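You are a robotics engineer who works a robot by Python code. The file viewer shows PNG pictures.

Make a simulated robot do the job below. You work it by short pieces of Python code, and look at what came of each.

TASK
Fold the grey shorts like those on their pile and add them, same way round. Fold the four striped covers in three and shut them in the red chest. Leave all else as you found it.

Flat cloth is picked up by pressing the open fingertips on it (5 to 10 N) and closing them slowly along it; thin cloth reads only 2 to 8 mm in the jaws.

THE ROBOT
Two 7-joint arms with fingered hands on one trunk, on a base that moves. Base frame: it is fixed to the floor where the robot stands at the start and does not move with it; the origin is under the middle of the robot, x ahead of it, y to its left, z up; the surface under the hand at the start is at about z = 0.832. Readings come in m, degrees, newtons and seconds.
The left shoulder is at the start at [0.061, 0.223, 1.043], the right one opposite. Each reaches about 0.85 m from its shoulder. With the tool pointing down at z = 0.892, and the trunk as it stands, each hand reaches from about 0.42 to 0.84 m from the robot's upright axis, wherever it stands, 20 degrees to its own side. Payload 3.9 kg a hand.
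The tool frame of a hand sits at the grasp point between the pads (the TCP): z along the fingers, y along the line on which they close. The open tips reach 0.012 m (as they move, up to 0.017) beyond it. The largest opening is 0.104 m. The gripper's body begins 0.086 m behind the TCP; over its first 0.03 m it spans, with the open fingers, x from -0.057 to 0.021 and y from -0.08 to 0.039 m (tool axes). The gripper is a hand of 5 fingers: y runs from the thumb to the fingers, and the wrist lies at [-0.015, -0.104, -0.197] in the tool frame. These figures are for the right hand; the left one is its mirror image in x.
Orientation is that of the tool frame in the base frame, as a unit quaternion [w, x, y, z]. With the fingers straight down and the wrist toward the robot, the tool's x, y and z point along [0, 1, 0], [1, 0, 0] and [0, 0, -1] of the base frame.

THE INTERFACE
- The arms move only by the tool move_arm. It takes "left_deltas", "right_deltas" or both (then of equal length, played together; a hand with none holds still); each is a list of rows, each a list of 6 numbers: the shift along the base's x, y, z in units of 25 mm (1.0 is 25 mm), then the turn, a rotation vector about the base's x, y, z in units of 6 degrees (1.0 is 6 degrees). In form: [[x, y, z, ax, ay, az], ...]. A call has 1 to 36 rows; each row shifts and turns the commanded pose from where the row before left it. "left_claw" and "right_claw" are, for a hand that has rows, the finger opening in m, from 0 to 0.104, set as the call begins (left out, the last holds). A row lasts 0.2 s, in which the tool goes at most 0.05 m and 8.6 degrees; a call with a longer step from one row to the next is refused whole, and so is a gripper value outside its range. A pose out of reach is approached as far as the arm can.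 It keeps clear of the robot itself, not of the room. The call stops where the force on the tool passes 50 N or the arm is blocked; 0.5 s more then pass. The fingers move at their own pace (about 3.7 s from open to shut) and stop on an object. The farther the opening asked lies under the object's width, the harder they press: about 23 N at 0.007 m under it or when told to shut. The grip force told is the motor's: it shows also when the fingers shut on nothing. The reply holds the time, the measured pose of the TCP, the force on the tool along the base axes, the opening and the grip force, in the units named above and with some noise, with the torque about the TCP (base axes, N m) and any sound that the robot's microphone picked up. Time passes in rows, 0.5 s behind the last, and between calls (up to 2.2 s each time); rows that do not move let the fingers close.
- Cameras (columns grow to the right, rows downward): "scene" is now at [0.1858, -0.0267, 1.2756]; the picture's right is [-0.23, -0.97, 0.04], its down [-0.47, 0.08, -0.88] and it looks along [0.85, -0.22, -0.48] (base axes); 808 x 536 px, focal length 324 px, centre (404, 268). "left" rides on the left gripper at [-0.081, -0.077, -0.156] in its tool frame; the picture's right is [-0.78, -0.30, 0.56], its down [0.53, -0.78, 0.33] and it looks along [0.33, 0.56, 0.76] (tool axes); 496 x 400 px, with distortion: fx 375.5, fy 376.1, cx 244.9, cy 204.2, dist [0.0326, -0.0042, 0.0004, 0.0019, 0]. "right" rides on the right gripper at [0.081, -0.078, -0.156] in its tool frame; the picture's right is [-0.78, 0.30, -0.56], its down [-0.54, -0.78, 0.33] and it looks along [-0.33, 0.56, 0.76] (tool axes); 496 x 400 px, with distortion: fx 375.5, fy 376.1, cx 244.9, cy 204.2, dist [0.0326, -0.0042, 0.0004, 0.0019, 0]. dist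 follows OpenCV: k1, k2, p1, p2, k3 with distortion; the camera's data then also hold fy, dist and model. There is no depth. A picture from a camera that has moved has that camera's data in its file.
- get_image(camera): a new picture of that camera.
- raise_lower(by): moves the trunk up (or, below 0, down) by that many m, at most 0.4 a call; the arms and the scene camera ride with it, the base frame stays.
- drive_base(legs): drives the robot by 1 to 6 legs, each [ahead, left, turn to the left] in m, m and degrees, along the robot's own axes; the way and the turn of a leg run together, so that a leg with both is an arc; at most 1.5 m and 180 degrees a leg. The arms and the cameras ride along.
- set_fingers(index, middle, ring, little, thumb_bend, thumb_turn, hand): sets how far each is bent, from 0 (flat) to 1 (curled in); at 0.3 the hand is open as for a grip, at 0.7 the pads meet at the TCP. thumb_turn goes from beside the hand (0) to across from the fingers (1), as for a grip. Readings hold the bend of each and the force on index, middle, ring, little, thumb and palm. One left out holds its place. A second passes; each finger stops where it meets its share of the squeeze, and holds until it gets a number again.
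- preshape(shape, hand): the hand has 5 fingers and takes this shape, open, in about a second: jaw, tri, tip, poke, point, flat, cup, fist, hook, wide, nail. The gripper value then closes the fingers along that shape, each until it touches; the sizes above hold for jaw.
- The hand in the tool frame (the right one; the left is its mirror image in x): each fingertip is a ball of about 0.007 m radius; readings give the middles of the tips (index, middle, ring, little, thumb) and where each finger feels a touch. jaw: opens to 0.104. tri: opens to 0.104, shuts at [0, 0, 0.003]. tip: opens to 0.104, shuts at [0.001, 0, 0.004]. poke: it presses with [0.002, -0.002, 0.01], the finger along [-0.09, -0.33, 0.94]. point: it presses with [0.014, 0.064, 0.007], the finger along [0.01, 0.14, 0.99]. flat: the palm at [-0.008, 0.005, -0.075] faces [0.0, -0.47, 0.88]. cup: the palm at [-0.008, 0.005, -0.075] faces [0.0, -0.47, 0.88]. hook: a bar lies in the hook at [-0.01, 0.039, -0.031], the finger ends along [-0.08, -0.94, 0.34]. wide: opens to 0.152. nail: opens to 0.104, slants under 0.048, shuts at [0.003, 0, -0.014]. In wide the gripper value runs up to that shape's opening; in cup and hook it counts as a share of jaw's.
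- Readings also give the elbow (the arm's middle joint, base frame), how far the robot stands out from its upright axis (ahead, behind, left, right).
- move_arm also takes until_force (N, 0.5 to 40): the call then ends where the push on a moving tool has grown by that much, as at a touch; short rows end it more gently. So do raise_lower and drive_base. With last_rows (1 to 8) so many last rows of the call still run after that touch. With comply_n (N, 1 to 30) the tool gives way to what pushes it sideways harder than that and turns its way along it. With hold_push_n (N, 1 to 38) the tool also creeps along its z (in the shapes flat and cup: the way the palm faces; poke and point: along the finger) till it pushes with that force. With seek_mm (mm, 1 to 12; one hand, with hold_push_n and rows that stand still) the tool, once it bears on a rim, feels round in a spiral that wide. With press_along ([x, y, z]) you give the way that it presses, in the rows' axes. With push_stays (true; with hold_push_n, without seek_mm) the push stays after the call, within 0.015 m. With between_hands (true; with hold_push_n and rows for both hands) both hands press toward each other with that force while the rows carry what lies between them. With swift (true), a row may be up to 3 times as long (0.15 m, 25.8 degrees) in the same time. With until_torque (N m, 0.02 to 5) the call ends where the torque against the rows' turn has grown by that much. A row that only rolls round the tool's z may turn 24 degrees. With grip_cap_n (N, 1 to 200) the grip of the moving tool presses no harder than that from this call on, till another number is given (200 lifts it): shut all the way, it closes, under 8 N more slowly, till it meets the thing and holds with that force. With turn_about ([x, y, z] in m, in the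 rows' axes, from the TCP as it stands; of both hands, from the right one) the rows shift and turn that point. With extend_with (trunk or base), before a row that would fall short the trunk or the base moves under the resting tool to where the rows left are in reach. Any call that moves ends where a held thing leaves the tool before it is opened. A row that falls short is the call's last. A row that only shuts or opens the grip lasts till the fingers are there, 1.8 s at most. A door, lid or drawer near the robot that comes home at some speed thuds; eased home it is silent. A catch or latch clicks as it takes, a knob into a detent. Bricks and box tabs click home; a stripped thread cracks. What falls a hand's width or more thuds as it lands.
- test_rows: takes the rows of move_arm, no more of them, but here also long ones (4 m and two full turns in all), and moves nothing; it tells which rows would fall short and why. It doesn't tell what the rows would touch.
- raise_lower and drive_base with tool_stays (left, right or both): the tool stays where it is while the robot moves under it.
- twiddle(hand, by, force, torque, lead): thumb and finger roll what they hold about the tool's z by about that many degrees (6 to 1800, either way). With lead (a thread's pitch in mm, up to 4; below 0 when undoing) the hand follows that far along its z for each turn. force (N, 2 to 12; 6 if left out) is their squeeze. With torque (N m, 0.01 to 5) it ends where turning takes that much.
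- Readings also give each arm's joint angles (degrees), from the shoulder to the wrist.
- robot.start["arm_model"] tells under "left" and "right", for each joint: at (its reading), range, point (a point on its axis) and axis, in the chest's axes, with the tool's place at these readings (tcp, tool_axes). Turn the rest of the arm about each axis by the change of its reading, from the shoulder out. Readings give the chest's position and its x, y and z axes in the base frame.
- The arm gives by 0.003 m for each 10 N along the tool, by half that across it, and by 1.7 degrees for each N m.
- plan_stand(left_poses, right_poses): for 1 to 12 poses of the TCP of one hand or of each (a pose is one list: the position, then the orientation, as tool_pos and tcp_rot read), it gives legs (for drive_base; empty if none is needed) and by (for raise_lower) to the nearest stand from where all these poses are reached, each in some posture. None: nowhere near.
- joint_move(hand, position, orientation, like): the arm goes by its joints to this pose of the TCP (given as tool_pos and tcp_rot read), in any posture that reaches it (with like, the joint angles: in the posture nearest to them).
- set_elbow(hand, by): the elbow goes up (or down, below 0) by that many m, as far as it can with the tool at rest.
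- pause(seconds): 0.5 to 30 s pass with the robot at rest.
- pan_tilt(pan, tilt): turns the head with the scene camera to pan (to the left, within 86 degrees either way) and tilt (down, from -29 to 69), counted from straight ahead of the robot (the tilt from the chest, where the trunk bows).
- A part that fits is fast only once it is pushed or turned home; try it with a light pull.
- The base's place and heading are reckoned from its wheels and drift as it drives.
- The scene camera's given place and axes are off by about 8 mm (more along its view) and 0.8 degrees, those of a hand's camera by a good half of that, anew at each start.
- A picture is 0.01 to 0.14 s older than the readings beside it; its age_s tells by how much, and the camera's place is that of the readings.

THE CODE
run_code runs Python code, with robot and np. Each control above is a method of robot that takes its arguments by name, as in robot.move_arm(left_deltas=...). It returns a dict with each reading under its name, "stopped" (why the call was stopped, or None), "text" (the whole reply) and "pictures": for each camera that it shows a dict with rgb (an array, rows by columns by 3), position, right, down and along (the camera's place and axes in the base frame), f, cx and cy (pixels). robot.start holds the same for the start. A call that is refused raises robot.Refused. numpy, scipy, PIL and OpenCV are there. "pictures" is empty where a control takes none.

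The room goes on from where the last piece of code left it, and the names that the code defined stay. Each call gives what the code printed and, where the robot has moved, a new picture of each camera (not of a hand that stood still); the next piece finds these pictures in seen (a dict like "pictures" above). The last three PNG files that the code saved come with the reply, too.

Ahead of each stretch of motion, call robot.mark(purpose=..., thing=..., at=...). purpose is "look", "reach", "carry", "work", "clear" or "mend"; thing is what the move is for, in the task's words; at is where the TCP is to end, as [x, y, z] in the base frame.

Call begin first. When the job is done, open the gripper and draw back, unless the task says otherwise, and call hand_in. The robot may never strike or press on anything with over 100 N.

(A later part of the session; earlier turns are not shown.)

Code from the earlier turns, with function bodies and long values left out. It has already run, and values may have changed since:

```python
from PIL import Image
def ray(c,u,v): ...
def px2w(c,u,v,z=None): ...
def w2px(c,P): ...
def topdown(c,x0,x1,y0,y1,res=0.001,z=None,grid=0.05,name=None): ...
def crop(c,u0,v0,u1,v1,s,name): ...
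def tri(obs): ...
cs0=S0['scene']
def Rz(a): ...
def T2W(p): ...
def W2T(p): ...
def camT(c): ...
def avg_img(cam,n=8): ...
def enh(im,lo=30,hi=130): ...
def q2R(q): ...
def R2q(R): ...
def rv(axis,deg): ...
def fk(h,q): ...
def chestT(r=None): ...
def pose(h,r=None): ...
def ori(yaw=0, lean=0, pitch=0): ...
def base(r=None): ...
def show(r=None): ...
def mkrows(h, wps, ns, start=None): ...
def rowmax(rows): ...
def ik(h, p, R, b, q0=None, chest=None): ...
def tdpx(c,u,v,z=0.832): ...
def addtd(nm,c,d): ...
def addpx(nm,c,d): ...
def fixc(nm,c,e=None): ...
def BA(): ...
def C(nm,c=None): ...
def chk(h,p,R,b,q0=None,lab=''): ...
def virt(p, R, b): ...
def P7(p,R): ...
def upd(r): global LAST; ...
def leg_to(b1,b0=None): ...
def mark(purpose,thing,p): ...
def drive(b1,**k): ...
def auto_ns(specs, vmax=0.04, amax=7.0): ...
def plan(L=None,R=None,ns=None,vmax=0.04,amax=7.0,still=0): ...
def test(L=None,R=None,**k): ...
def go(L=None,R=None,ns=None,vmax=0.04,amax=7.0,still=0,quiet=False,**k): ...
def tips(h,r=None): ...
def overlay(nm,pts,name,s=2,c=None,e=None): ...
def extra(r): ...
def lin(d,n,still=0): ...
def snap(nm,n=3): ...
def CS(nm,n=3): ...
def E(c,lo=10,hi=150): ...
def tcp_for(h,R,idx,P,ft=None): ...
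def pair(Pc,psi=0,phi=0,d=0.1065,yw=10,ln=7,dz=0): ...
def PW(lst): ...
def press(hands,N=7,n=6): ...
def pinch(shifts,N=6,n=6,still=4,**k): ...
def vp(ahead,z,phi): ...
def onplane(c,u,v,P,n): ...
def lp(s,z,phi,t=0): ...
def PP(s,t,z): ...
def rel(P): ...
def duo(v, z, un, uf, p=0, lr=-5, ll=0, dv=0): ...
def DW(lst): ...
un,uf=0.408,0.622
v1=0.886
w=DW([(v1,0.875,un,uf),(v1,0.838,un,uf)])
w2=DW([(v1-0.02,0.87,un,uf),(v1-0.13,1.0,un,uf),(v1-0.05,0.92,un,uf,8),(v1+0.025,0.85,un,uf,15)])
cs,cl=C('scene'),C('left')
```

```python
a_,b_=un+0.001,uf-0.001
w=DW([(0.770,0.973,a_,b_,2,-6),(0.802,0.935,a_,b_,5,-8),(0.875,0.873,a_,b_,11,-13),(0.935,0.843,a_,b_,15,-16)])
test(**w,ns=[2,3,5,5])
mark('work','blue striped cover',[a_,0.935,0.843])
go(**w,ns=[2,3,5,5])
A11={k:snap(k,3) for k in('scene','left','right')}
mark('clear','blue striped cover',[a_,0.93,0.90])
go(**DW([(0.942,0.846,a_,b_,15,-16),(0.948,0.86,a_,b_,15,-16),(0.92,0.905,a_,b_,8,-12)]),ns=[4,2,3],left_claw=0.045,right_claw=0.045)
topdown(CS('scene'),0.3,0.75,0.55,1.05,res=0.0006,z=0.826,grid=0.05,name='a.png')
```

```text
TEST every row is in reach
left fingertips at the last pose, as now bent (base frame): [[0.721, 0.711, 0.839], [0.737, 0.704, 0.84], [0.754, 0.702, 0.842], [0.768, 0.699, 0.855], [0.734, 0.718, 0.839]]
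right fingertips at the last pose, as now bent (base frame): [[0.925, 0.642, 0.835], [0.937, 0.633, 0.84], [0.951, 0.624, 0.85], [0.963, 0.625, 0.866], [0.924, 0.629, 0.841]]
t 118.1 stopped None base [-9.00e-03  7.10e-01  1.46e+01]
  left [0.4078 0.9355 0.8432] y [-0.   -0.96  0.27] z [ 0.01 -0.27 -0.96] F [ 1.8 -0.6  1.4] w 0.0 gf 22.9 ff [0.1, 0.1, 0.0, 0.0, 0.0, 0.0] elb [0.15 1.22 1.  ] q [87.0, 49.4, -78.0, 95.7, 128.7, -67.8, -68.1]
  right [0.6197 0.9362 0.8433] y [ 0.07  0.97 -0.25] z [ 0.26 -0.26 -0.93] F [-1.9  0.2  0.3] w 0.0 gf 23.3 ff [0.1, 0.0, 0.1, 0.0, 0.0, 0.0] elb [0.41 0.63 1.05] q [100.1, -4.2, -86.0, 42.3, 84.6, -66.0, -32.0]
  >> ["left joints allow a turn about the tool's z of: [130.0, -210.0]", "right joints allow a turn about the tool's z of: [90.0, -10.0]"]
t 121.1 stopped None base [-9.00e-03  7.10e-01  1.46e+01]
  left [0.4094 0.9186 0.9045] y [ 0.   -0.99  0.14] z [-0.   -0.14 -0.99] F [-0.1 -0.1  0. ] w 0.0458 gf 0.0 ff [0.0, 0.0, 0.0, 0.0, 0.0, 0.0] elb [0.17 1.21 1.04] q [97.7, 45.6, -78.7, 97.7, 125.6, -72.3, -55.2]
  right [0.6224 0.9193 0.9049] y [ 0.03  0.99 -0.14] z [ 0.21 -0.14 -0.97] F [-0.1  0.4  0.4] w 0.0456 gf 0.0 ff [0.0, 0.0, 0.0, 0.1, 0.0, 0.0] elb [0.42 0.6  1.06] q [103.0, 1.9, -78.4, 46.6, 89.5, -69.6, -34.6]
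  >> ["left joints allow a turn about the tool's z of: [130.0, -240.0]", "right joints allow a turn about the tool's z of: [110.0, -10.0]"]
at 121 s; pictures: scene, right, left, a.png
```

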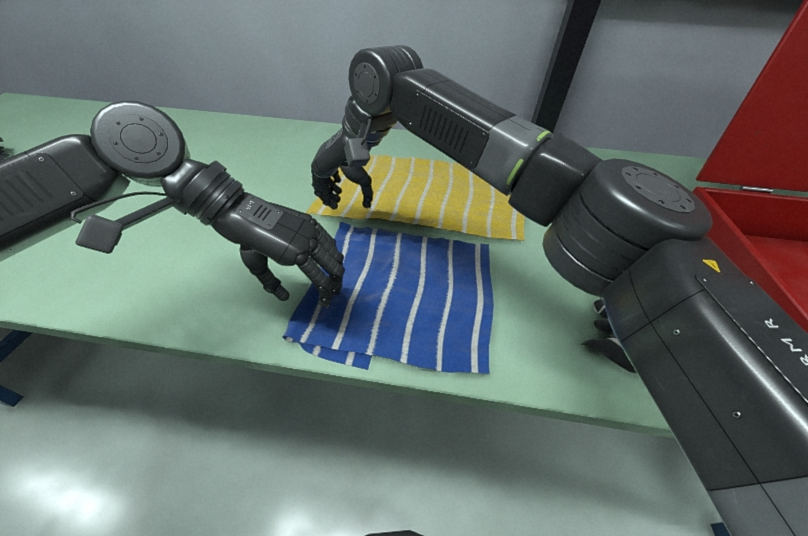

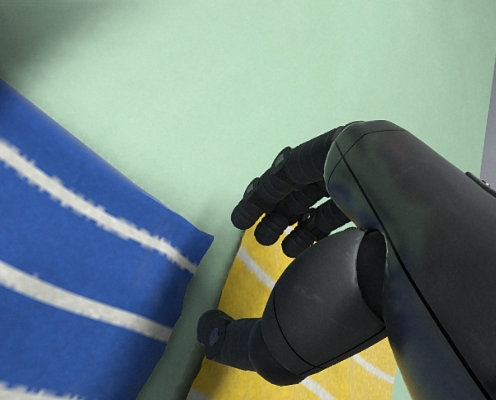

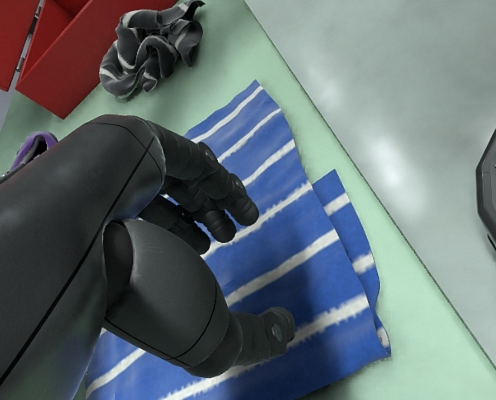

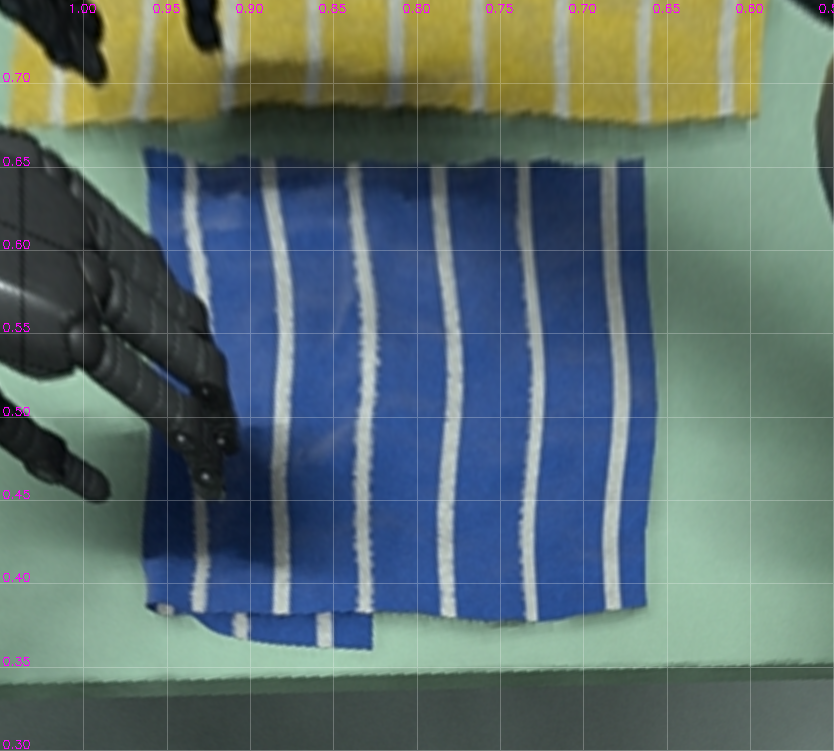

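```python
un,uf=0.406,0.612; v2=0.8185
w=DW([(v2+0.01,0.875,un,uf),(v2,0.839,un,uf)])
mark('reach','blue striped cover',[un,v2,0.833])
go(**w,ns=[4,3],left_claw=0.06,right_claw=0.06,quiet=True)
press(['left','right'],7,5)
mark('work','blue striped cover',[un,v2,0.833])
pinch({'left':[0,0,0],'right':[0,0,0]},N=7,n=6,still=3)
mark('carry','blue striped cover',[un,v2,0.93])
go(**DW([(v2,0.865,un+0.001,uf-0.001),(v2-0.01,0.93,un+0.001,uf-0.001)]),ns=[2,3])
```

```text
>> ["left joints allow a turn about the tool's z of: [150.0, -210.0]", "right joints allow a turn about the tool's z of: [180.0, -50.0]"]
t 125.2 stopped None base [-9.00e-03  7.10e-01  1.46e+01]
  left [0.4057 0.8184 0.832 ] y [-0. -1. -0.] z [ 0.  0. -1.] F [0.1 0.9 9. ] w 0.0596 gf 0.1 ff [0.0, 0.0, 0.0, 0.1, 0.0, 0.0] elb [0.23 1.16 1.03] q [97.0, 31.7, -88.3, 102.3, 109.8, -60.7, -39.9]
  right [0.6113 0.8195 0.8323] y [-0.    1.    0.01] z [ 0.09  0.01 -1.  ] F [-0.9 -0.8  8.2] w 0.0588 gf 0.0 ff [0.1, 0.0, 0.0, 0.0, 0.0, 0.0] elb [0.43 0.47 1.  ] q [90.2, 23.8, -74.4, 68.3, 95.0, -63.5, -38.1]
  >> ['left_mean force: [0.13, 0.07, 4.13]', 'right_mean force: [0.0, -0.17, 3.35]']
t 129.8 stopped None base [-9.00e-03  7.10e-01  1.46e+01]
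  left [0.4065 0.8188 0.8341] y [-0. -1. -0.] z [ 0.  0. -1.] F [2.3 0.6 7. ] w 0.0 gf 23.4 ff [0.0, 0.0, 0.1, 0.1, 0.0, 0.1] elb [0.23 1.16 1.03] q [97.2, 31.7, -88.1, 102.2, 110.0, -61.0, -39.9]
  right [0.6108 0.8196 0.8335] y [-0.    1.    0.01] z [ 0.09  0.01 -1.  ] F [-1.1 -0.   7.2] w 0.0 gf 23.3 ff [0.0, 0.0, 0.0, 0.1, 0.1, 0.0] elb [0.43 0.47 1.  ] q [90.4, 23.9, -74.4, 68.6, 94.9, -63.7, -37.8]
  >> ['left_mean force: [2.24, -0.29, 7.15]', 'right_mean force: [-0.92, 0.46, 7.11]']
t 131.3 stopped None base [-9.00e-03  7.10e-01  1.46e+01]
  left [0.4066 0.8088 0.9267] y [-0.   -1.   -0.01] z [-0.    0.01 -1.  ] F [ 1.7 -0.6 -0.3] w 0.0 gf 22.5 ff [0.1, 0.0, 0.0, 0.0, 0.0, 0.0] elb [0.24 1.15 1.08] q [106.3, 29.5, -82.8, 100.3, 117.5, -68.3, -35.3]
  right [0.6112 0.8072 0.9259] y [-0.    1.   -0.01] z [ 0.09 -0.01 -1.  ] F [-1.7  0.3  0.1] w 0.0 gf 22.8 ff [0.0, 0.1, 0.0, 0.0, 0.0, 0.1] elb [0.43 0.47 1.04] q [98.8, 24.1, -70.8, 68.0, 97.8, -73.3, -34.9]
  >> ["left joints allow a turn about the tool's z of: [140.0, -210.0]", "right joints allow a turn about the tool's z of: [180.0, -40.0]"]
at 131 s; pictures: scene, right, left
```

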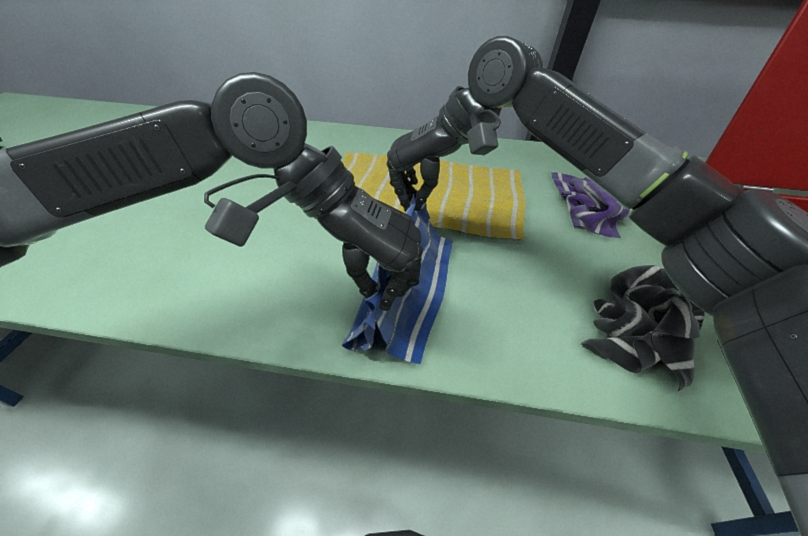

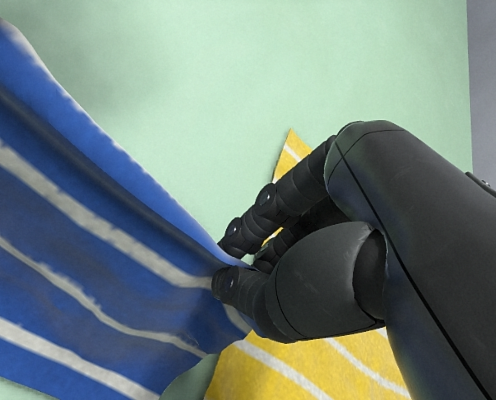

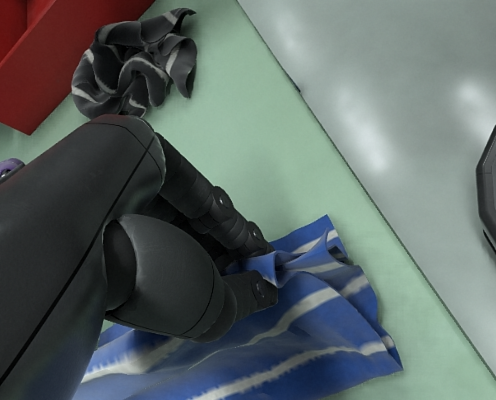

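```python
crop(E(snap('scene',6),0,190),320,190,470,380,6,'a.png')
crop(E(snap('left',6),0,190),200,190,430,400,5,'b.png')
```

```text
at 131 s; pictures: a.png, b.png
```

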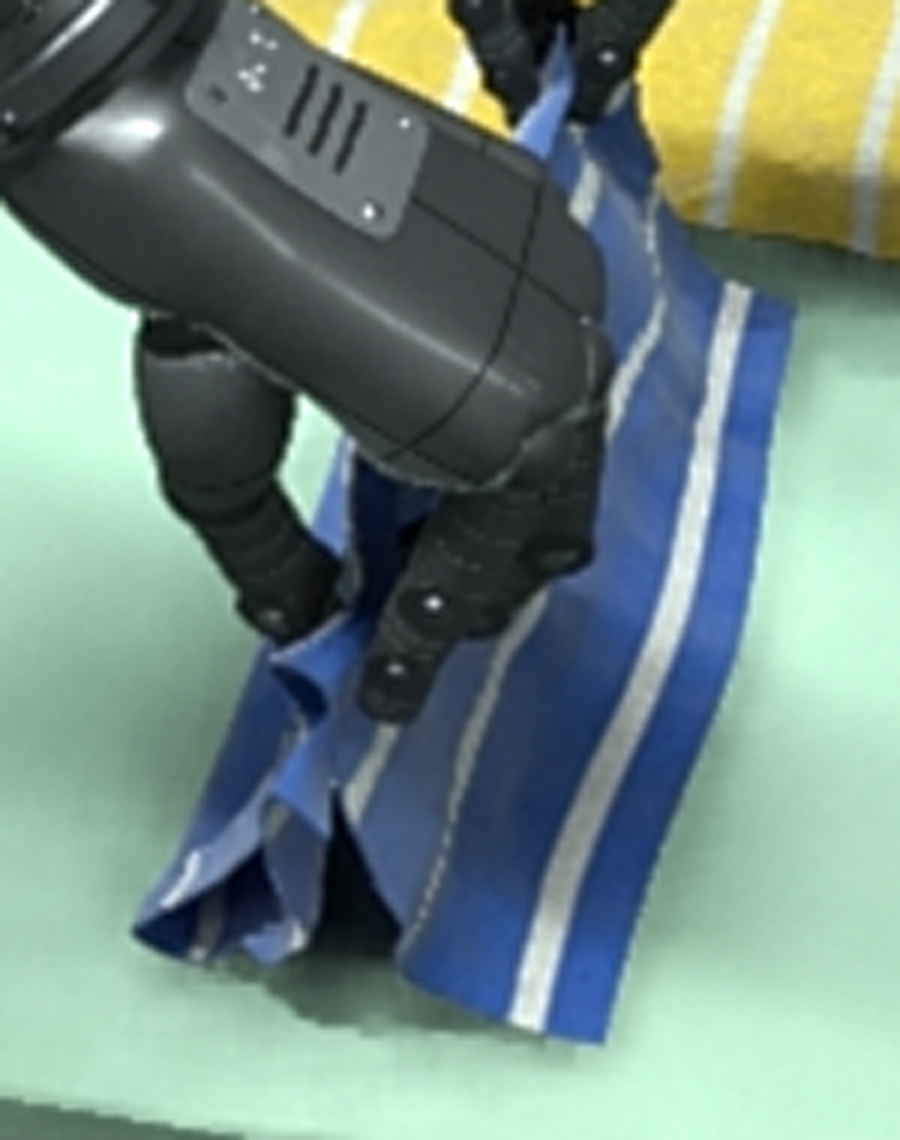

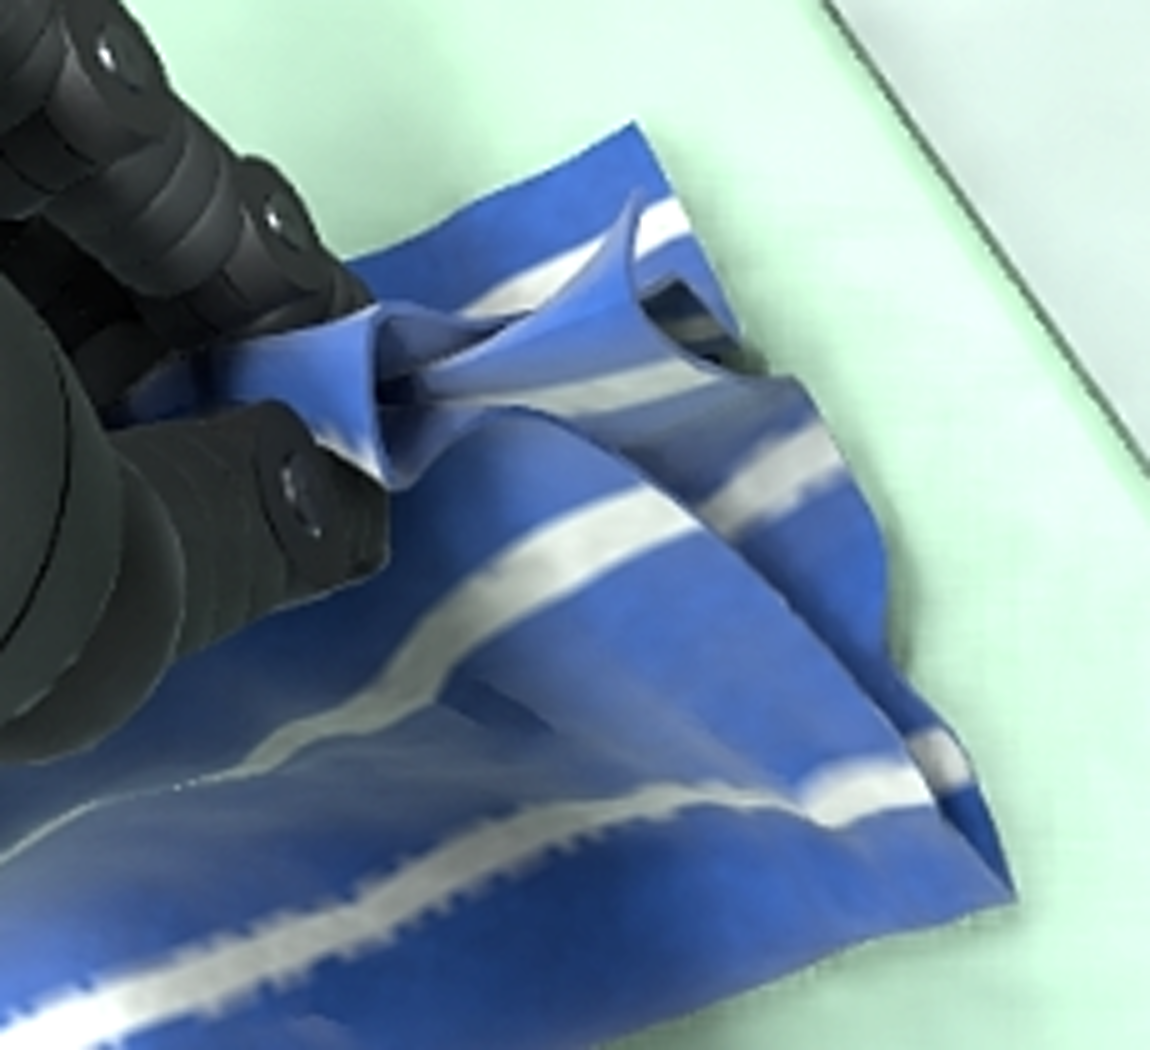

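```python
cs=C('scene')
for p in[(712,524),(790,515),(735,455)]: print(p,np.round(px2w(cs,*p,0.04),3),np.round(px2w(cs,*p,0.4),3))
c0=C('scene',cs0)
for p in[(641,280),(808,470)]: print('black table',np.round(px2w(c0,*p,0.8),3))
mark('carry','blue striped cover',[un,0.74,1.10])
go(**DW([(0.785,1.02,un+0.001,uf-0.001),(0.71,1.11,un+0.015,uf+0.013,0,-8)]),ns=[3,4],still=1)
crop(E(snap('scene',4),0,190),300,60,560,380,3,'a.png')
```

```text
(712, 524) [ 0.446 -0.16   0.04 ] [0.362 0.112 0.4  ]
(790, 515) [ 0.513 -0.407  0.04 ] [ 0.41  -0.062  0.4  ]
(735, 455) [ 0.663 -0.325  0.04 ] [ 0.515 -0.004  0.4  ]
black table [ 1.14  -0.577  0.8  ]
black table [ 0.557 -0.544  0.8  ]
t 134.2 stopped None base [-9.00e-03  7.10e-01  1.46e+01]
  left [0.4207 0.71   1.1098] y [ 0.01 -1.    0.  ] z [-0. -0. -1.] F [ 2.1 -0.4 -0.3] w 0.0 gf 23.4 ff [0.0, 0.0, 0.0, 0.1, 0.0, 0.1] elb [0.27 1.04 1.18] q [123.8, 8.2, -73.9, 74.2, 127.1, -81.2, -28.2]
  right [0.6253 0.7105 1.1098] y [-0.  1.  0.] z [ 0.14  0.   -0.99] F [-2.1  0.2  0. ] w 0.0 gf 23.0 ff [0.1, 0.0, 0.0, 0.0, 0.0, 0.1] elb [0.41 0.45 1.14] q [116.6, 26.7, -64.3, 54.1, 104.0, -93.2, -42.3]
  >> ["left joints allow a turn about the tool's z of: [50.0, -140.0]", "right joints allow a turn about the tool's z of: [170.0, -30.0]"]
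at 135 s; pictures: scene, right, left, a.png
```

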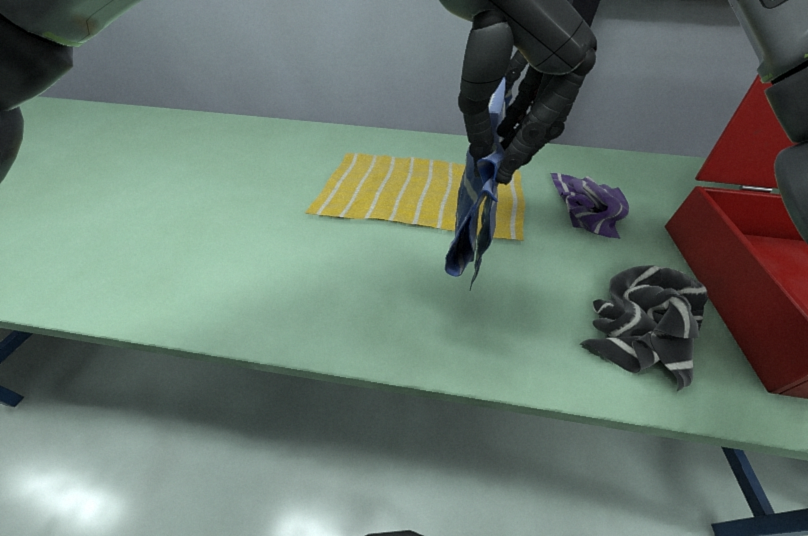

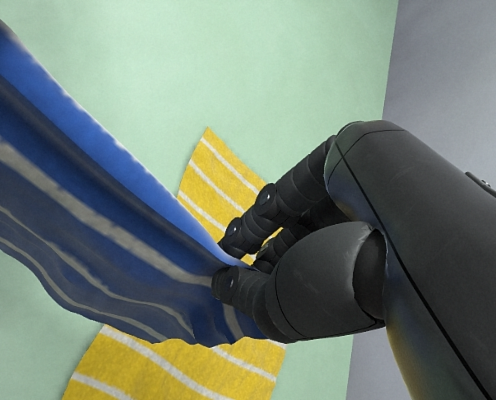

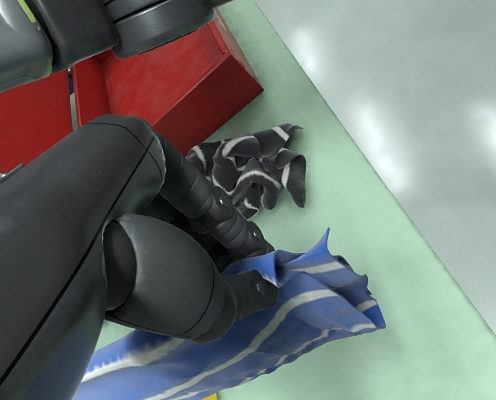

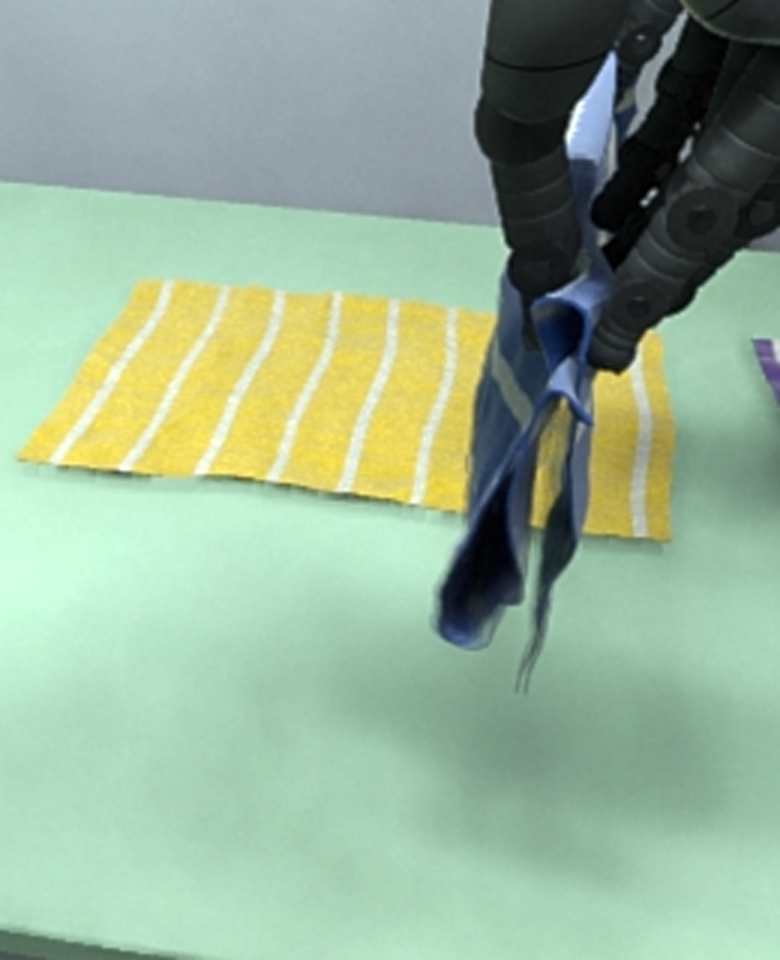

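```python
c0=C('scene',cs0)
print('lid TL',np.round(onplane(c0,332,82,[0,0.274,0],np.array([0,1.,0])),3),'lid BL',np.round(onplane(c0,331,268,[0,0.274,0],np.array([0,1.,0])),3),'lid BR',np.round(onplane(c0,577,296,[0,-0.2345,0],np.array([0,1.,0])),3))
mark('carry','blue striped cover',[0.505,-0.124,1.11])
drive((0.08,-0.06,6)); show()
A12={k:snap(k,4) for k in('scene','left','right')}
a=topdown(C('scene',A12['scene']),0.35,0.9,-0.35,0.45,res=0.001,z=0.918,grid=0.05)
b=topdown(C('scene',A12['scene']),0.35,0.9,-0.35,0.45,res=0.001,z=0.832,grid=0.05)
Image.fromarray(np.vstack([a,b])).save('a.png')
```

```text
lid TL [0.84  0.274 1.281] lid BL [0.774 0.274 0.93 ] lid BR [ 0.771 -0.234  0.933]
t 139.7 stopped None base [ 0.076 -0.058  6.7  ]
  left [ 0.5046 -0.1173  1.1097] y [-0.13 -0.99  0.  ] z [-0. -0. -1.] F [ 2.3 -0.9 -0.3] w 0.0 gf 22.7 ff [0.1, 0.1, 0.0, 0.0, 0.0, 0.1] elb [0.4  0.23 1.18] q [123.8, 8.2, -73.9, 74.1, 127.1, -81.2, -28.2]
  right [ 0.7073 -0.1445  1.1094] y [0.14 0.99 0.  ] z [ 0.13 -0.02 -0.99] F [-2.   0.6  0. ] w 0.0 gf 22.8 ff [0.1, 0.1, 0.0, 0.1, 0.0, 0.0] elb [ 0.46 -0.37  1.14] q [116.5, 26.7, -64.3, 54.2, 104.0, -93.1, -42.3]
at 141 s; pictures: scene, right, left, a.png
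```

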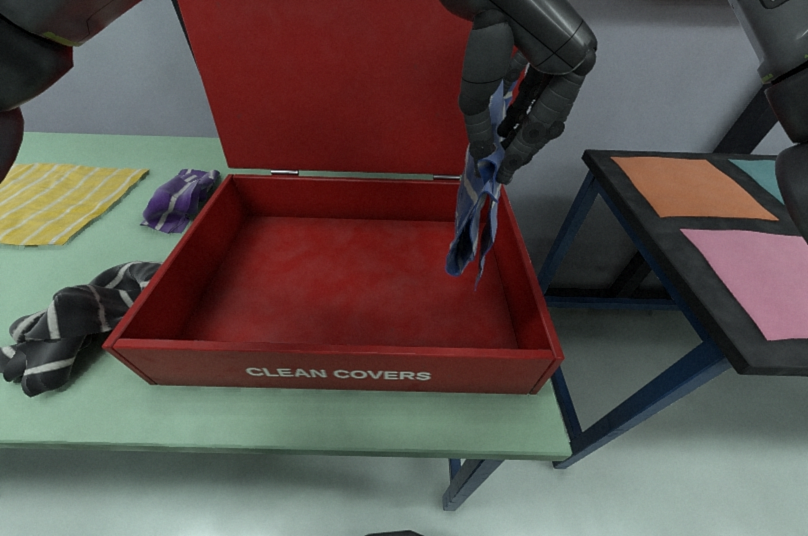

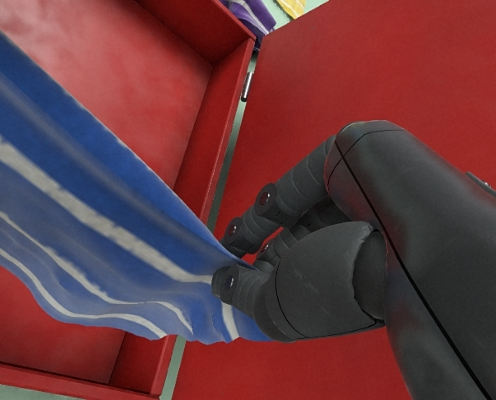

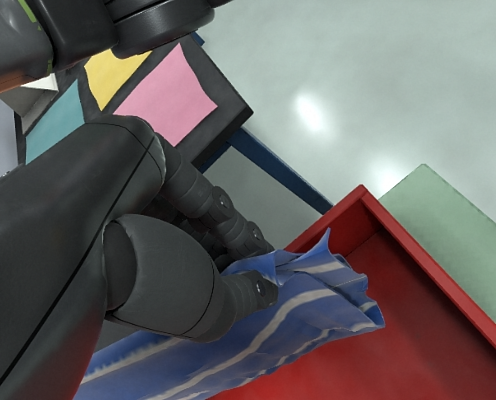

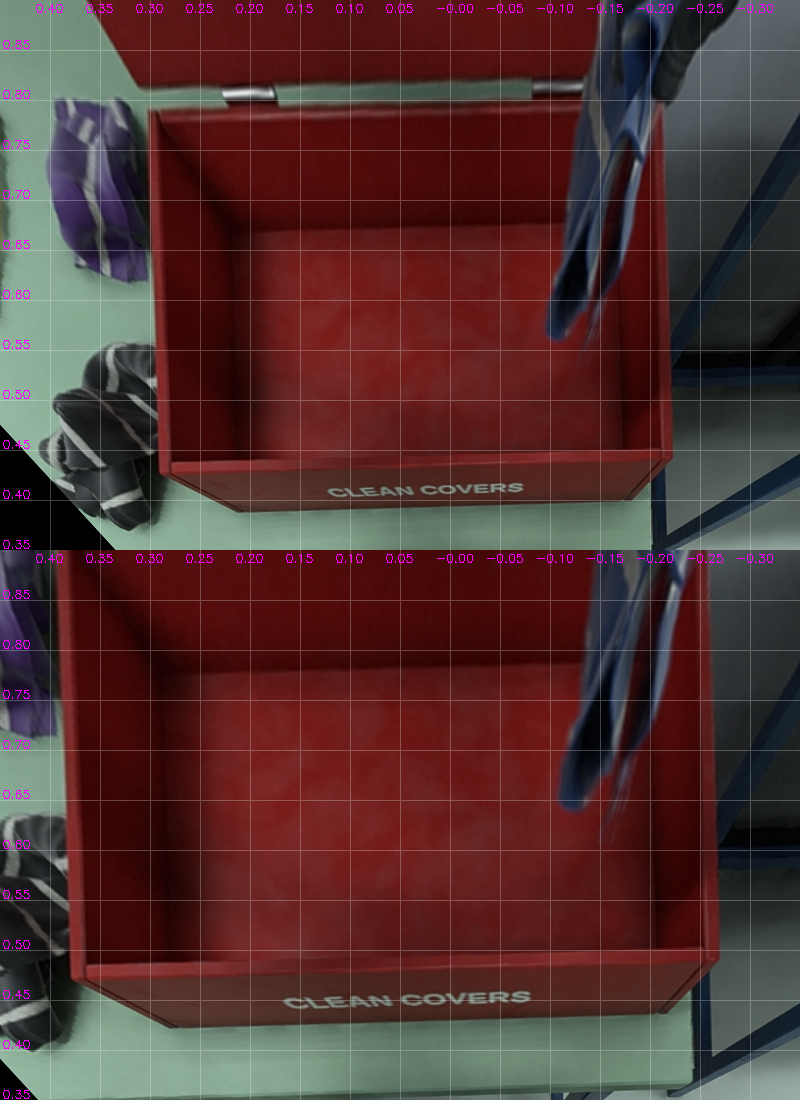

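```python
show()
a_,b_=0.511,0.7145
def dz(v,z,p,lr): return dict(v=v,z=z,un=a_,uf=b_,p=p,lr=lr,dv=-0.003)
w=DW([dz(-0.163,1.04,0,-12),dz(-0.165,1.0,2,-14),dz(-0.135,0.958,5,-15),dz(-0.072,0.892,11,-16),dz(-0.028,0.856,15,-16)])
test(**w,ns=[4,3,3,5,4])
mark('carry','blue striped cover',[a_,-0.03,0.856])
go(**w,ns=[4,3,3,5,4])
```

```text
t 139.7 stopped None base [ 0.076 -0.058  6.7  ]
  left [ 0.5046 -0.1173  1.1097] y [-0.13 -0.99  0.  ] z [-0. -0. -1.] F [ 2.3 -0.9 -0.3] w 0.0 gf 22.7 ff [0.1, 0.1, 0.0, 0.0, 0.0, 0.1] elb [0.4  0.23 1.18] q [123.8, 8.2, -73.9, 74.1, 127.1, -81.2, -28.2]
  right [ 0.7073 -0.1445  1.1094] y [0.14 0.99 0.  ] z [ 0.13 -0.02 -0.99] F [-2.   0.6  0. ] w 0.0 gf 22.8 ff [0.1, 0.1, 0.0, 0.1, 0.0, 0.0] elb [ 0.46 -0.37  1.14] q [116.5, 26.7, -64.3, 54.2, 104.0, -93.1, -42.3]
TEST every row is in reach
left fingertips at the last pose, as now bent (base frame): [[0.456, -0.22, 0.853], [0.474, -0.227, 0.853], [0.488, -0.23, 0.855], [0.503, -0.233, 0.868], [0.468, -0.21, 0.849]]
right fingertips at the last pose, as now bent (base frame): [[0.65, -0.285, 0.848], [0.665, -0.297, 0.856], [0.677, -0.3, 0.864], [0.691, -0.3, 0.879], [0.649, -0.298, 0.855]]
t 146.1 stopped None base [ 0.076 -0.059  6.7  ]
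  left [ 0.5116 -0.0298  0.8557] y [-0.   -0.97  0.26] z [ 0.   -0.26 -0.97] F [ 0.2 -0.   1.4] w 0.0 gf 23.7 ff [0.0, 0.0, 0.0, 0.0, 0.1, 0.1] elb [0.36 0.38 1.01] q [91.7, 36.5, -83.4, 105.1, 113.9, -49.0, -39.5]
  right [ 0.7147 -0.0249  0.8557] y [ 0.07  0.97 -0.25] z [ 0.27 -0.26 -0.93] F [-0.9  0.5  0.3] w 0.0 gf 22.8 ff [0.0, 0.1, 0.0, 0.0, 0.0, 0.1] elb [ 0.49 -0.32  1.03] q [96.3, 17.5, -77.8, 69.3, 81.7, -71.7, -35.5]
  >> ["left joints allow a turn about the tool's z of: [150.0, -180.0]", "right joints allow a turn about the tool's z of: [90.0, -50.0]"]
at 146 s; pictures: scene, right, left
```

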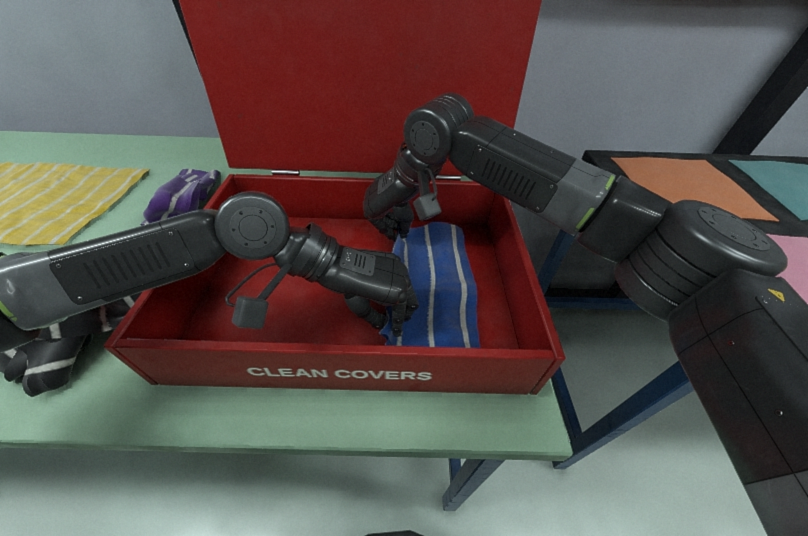

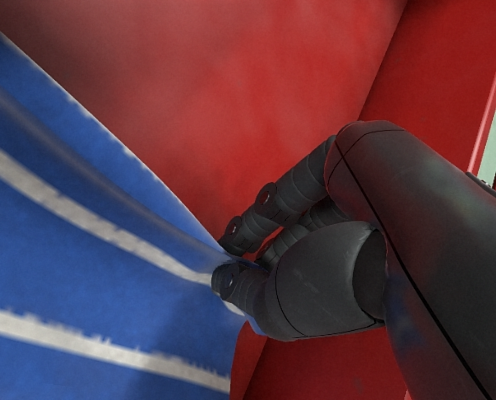

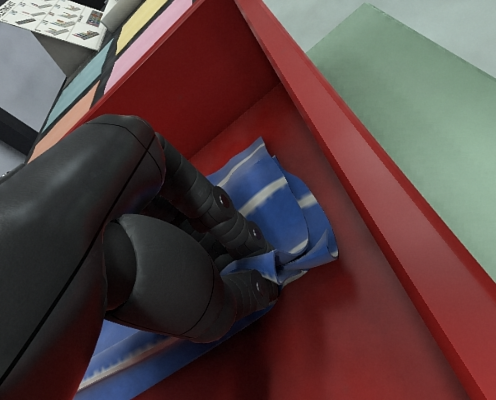

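```python
go(**DW([dz(-0.016,0.857,17,-16)]),ns=[2],quiet=True)
mark('clear','blue striped cover',[a_,0.03,1.0])
go(**DW([dz(-0.008,0.861,17,-16),dz(0.0,0.875,17,-16),dict(v=0.03,z=1.0,un=0.50,uf=0.69,p=5,lr=-16,dv=0.03)]),ns=[4,2,4],left_claw=0.045,right_claw=0.045)
c=CS('scene',5)
topdown(c,0.42,0.82,-0.25,0.1,res=0.0005,z=0.842,grid=0.05,name='a.png')
crop(E(snap('left',4),0,200),120,60,420,400,3,'b.png')
```

```text
>> ["left joints allow a turn about the tool's z of: [150.0, -30.0]", "right joints allow a turn about the tool's z of: [90.0, -40.0]"]
t 152.1 stopped None base [ 0.076 -0.059  6.7  ]
  left [0.5    0.0603 0.9999] y [ 0.01 -1.    0.1 ] z [ 0.  -0.1 -1. ] F [ 0.1 -0.2  0. ] w 0.0456 gf 0.0 ff [0.0, 0.0, 0.1, 0.0, 0.0, 0.0] elb [0.33 0.41 1.09] q [109.8, 43.5, -76.5, 102.7, 125.4, -72.3, -34.5]
  right [ 6.8970e-01 -4.0000e-04  1.0001e+00] y [ 0.02  1.   -0.09] z [ 0.28 -0.09 -0.96] F [ 0.1  0.5 -0.1] w 0.0448 gf 0.1 ff [0.1, 0.0, 0.0, 0.0, 0.1, 0.0] elb [ 0.49 -0.32  1.08] q [106.2, 17.3, -69.0, 69.7, 91.3, -78.1, -34.9]
  >> ["left joints allow a turn about the tool's z of: [130.0, -230.0]", "right joints allow a turn about the tool's z of: [130.0, -50.0]"]
at 152 s; pictures: scene, right, left, a.png, b.png
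```

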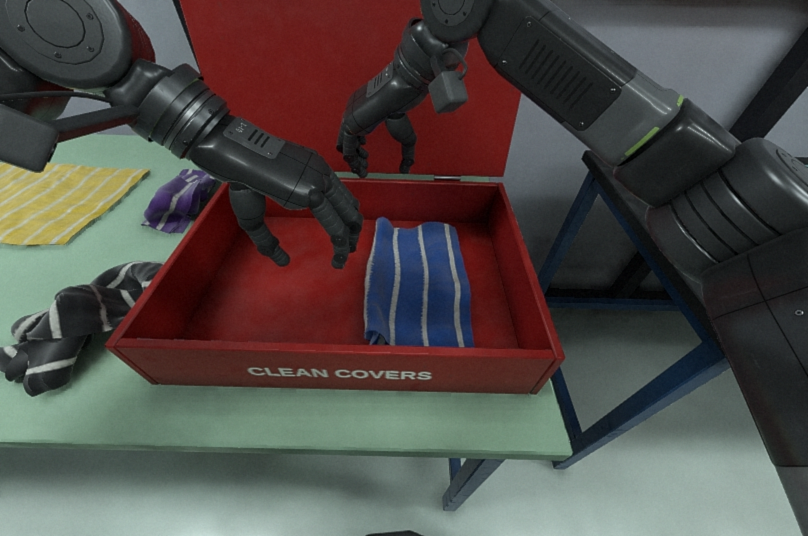

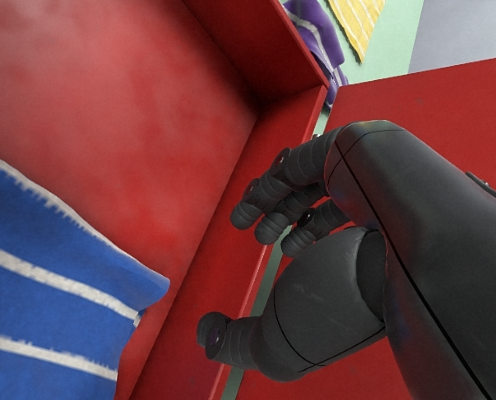

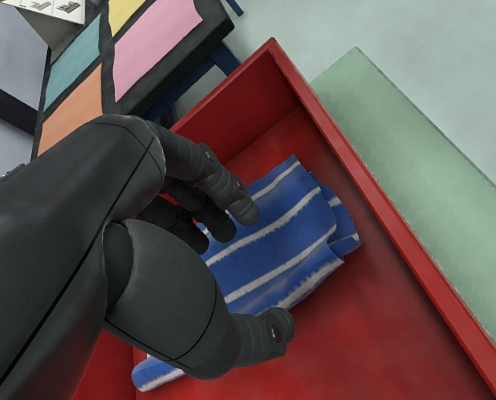

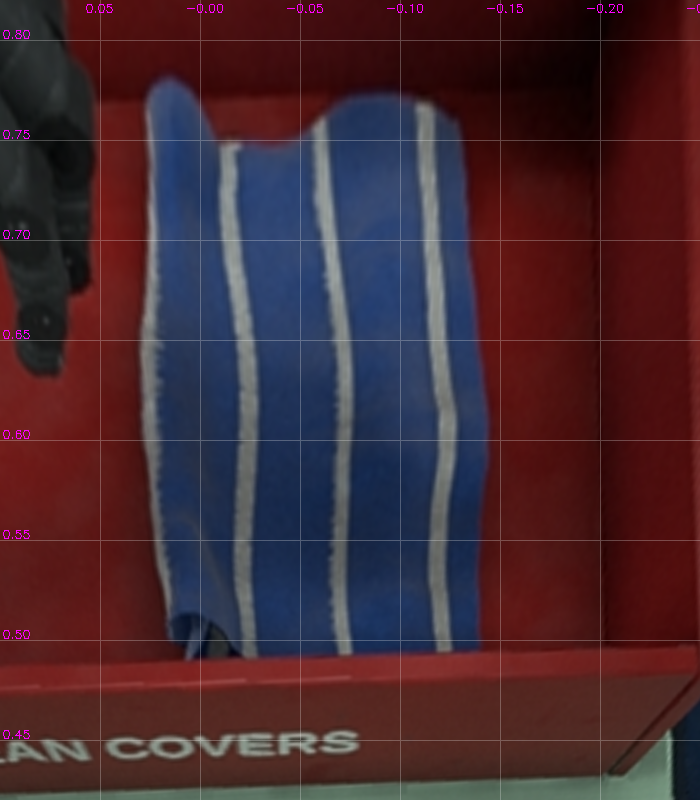

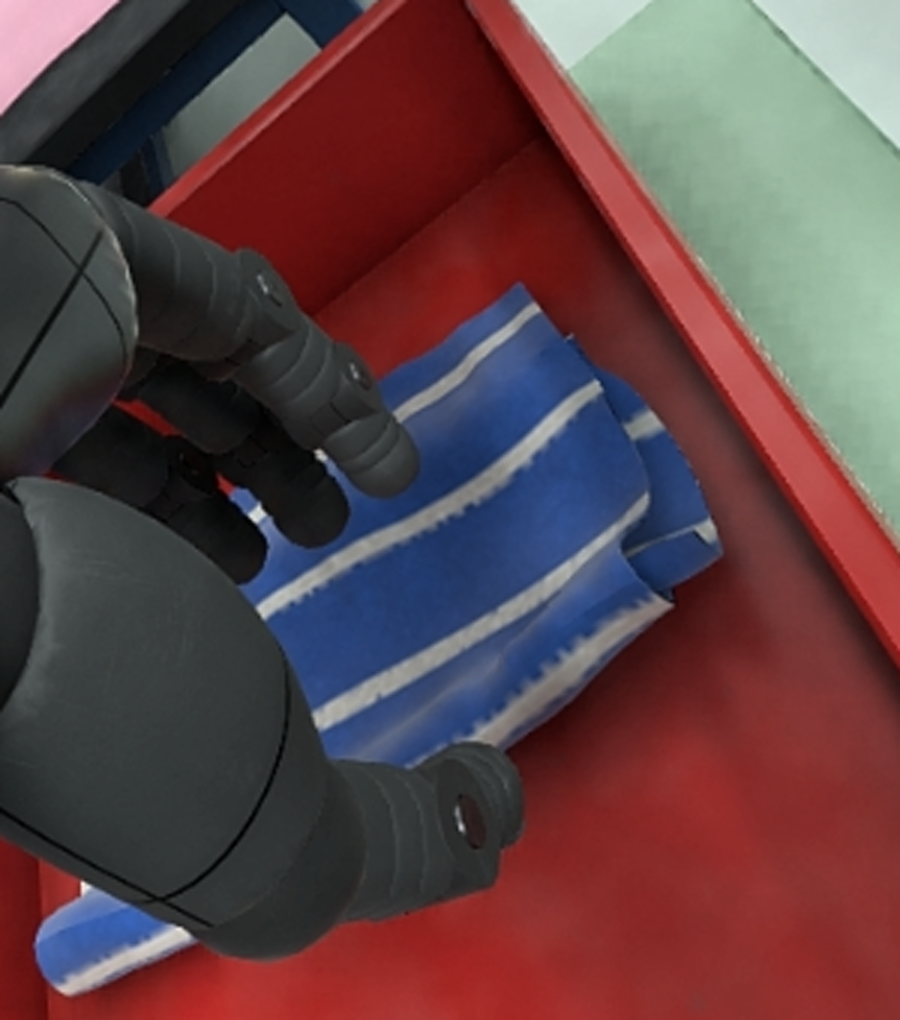

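```python
A13={k:snap(k,6) for k in('scene','left','right')}
cl,cr,cs=[C(k,A13[k]) for k in('left','right','scene')]
a=topdown(E(cl,0,200),0.42,0.82,-0.22,0.08,res=0.0005,z=0.84,grid=0.025)
b=topdown(E(cr,0,200),0.42,0.82,-0.22,0.08,res=0.0005,z=0.84,grid=0.025)
Image.fromarray(np.hstack([a,b])).save('a.png')
print('far fold top',tri([(cs,382,217),(cr,168,281)]))
crop(E(cs,0,170),350,200,490,360,6,'b.png')
```

```text
far fold top (array([0.7362977 , 0.01185227, 0.87572108]), [array([-0.5, -0.3]), array([-1. ,  0.8])])
at 152 s; pictures: a.png, b.png
```

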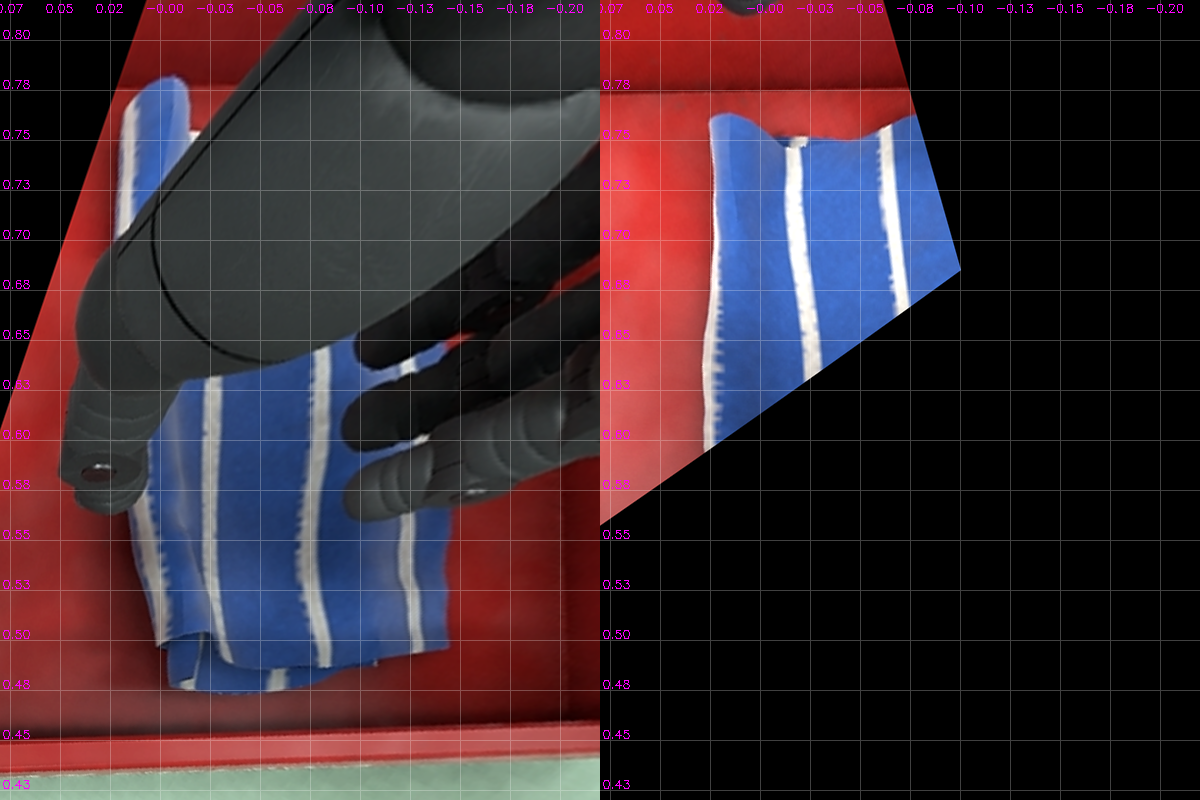

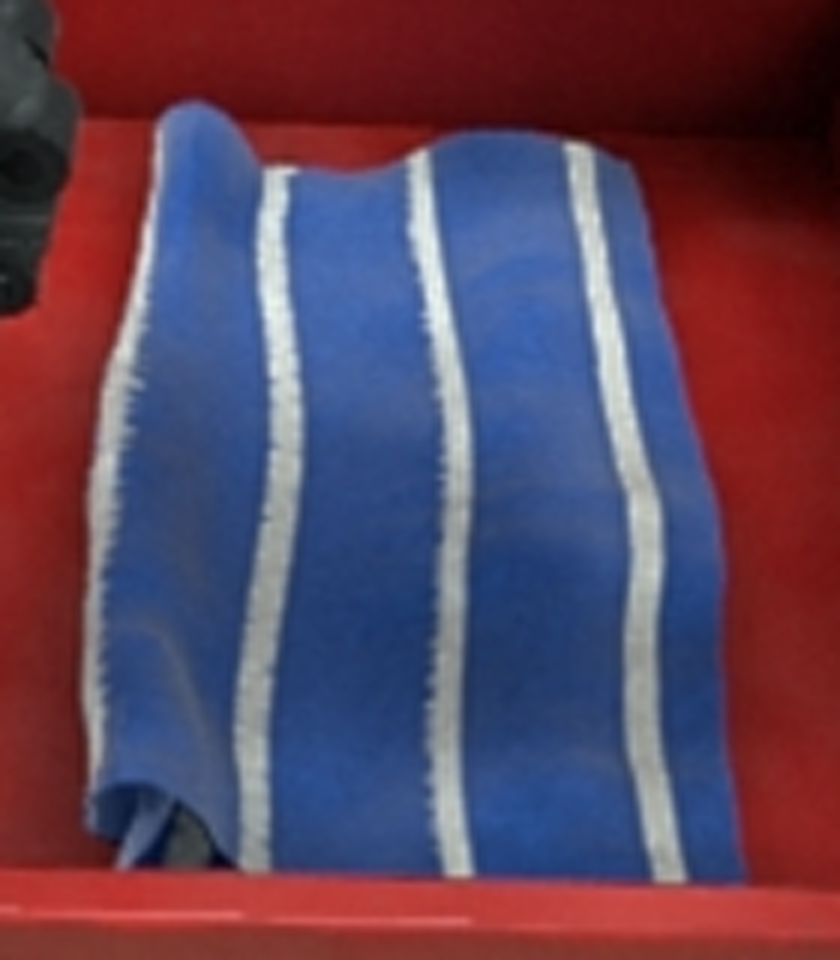

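```python
Rl=ori(-90,0,20); Rr=ori(90,-10,-20)
def st(v,z): return (tcp_for('left',Rl,4,[0.535,v-0.006,z]),Rl),(tcp_for('right',Rr,0,[0.69,v+0.004,z]),Rr)
pts=[st(-0.035,0.89),st(-0.035,0.851),st(0.008,0.853),st(0.014,0.90)]
L=[p[0] for p in pts]+[([0.50,0.06,1.0],ori(-90,0,5))]; R=[p[1] for p in pts]+[([0.68,0.0,1.0],ori(90,-16,-5))]
test(L=L,R=R,ns=[5,3,5,3,4])
mark('mend','blue striped cover',L[2][0])
go(L=L,R=R,ns=[5,3,5,3,4])
A14={k:snap(k,6) for k in('scene','left','right')}
cl,cr,cs=[C(k,A14[k]) for k in('left','right','scene')]
a=topdown(E(cl,0,200),0.42,0.82,-0.22,0.08,res=0.0005,z=0.84,grid=0.025)
b=topdown(E(cs,0,170),0.42,0.82,-0.22,0.08,res=0.0005,z=0.845,grid=0.025)
Image.fromarray(np.hstack([a,b])).save('a.png')
```

```text
TEST every row is in reach
left fingertips at the last pose, as now bent (base frame): [[0.468, -0.157, 0.999], [0.484, -0.164, 0.999], [0.5, -0.17, 1.003], [0.514, -0.177, 1.015], [0.497, -0.103, 0.995]]
right fingertips at the last pose, as now bent (base frame): [[0.638, -0.226, 0.992], [0.653, -0.232, 0.997], [0.667, -0.237, 1.005], [0.679, -0.239, 1.021], [0.619, -0.283, 0.999]]
t 156.7 stopped None base [ 0.076 -0.059  6.7  ]
  left [0.4997 0.0607 1.0002] y [-0.   -1.    0.08] z [-0.   -0.08 -1.  ] F [ 0.2 -0.1  0. ] w 0.0456 gf 0.0 ff [0.0, 0.0, 0.0, 0.0, 0.1, 0.0] elb [0.33 0.4  1.09] q [109.8, 42.9, -76.3, 102.2, 125.3, -73.3, -34.5]
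  right [6.8040e-01 3.0000e-04 1.0001e+00] y [ 0.03  1.   -0.08] z [ 0.27 -0.09 -0.96] F [ 0.1  0.2 -0.2] w 0.0448 gf 0.1 ff [0.1, 0.0, 0.0, 0.1, 0.1, 0.0] elb [ 0.49 -0.32  1.08] q [105.5, 18.1, -68.2, 72.4, 90.6, -78.4, -32.6]
  >> ["left joints allow a turn about the tool's z of: [130.0, -230.0]", "right joints allow a turn about the tool's z of: [120.0, -50.0]"]
at 157 s; pictures: scene, right, a.png
```

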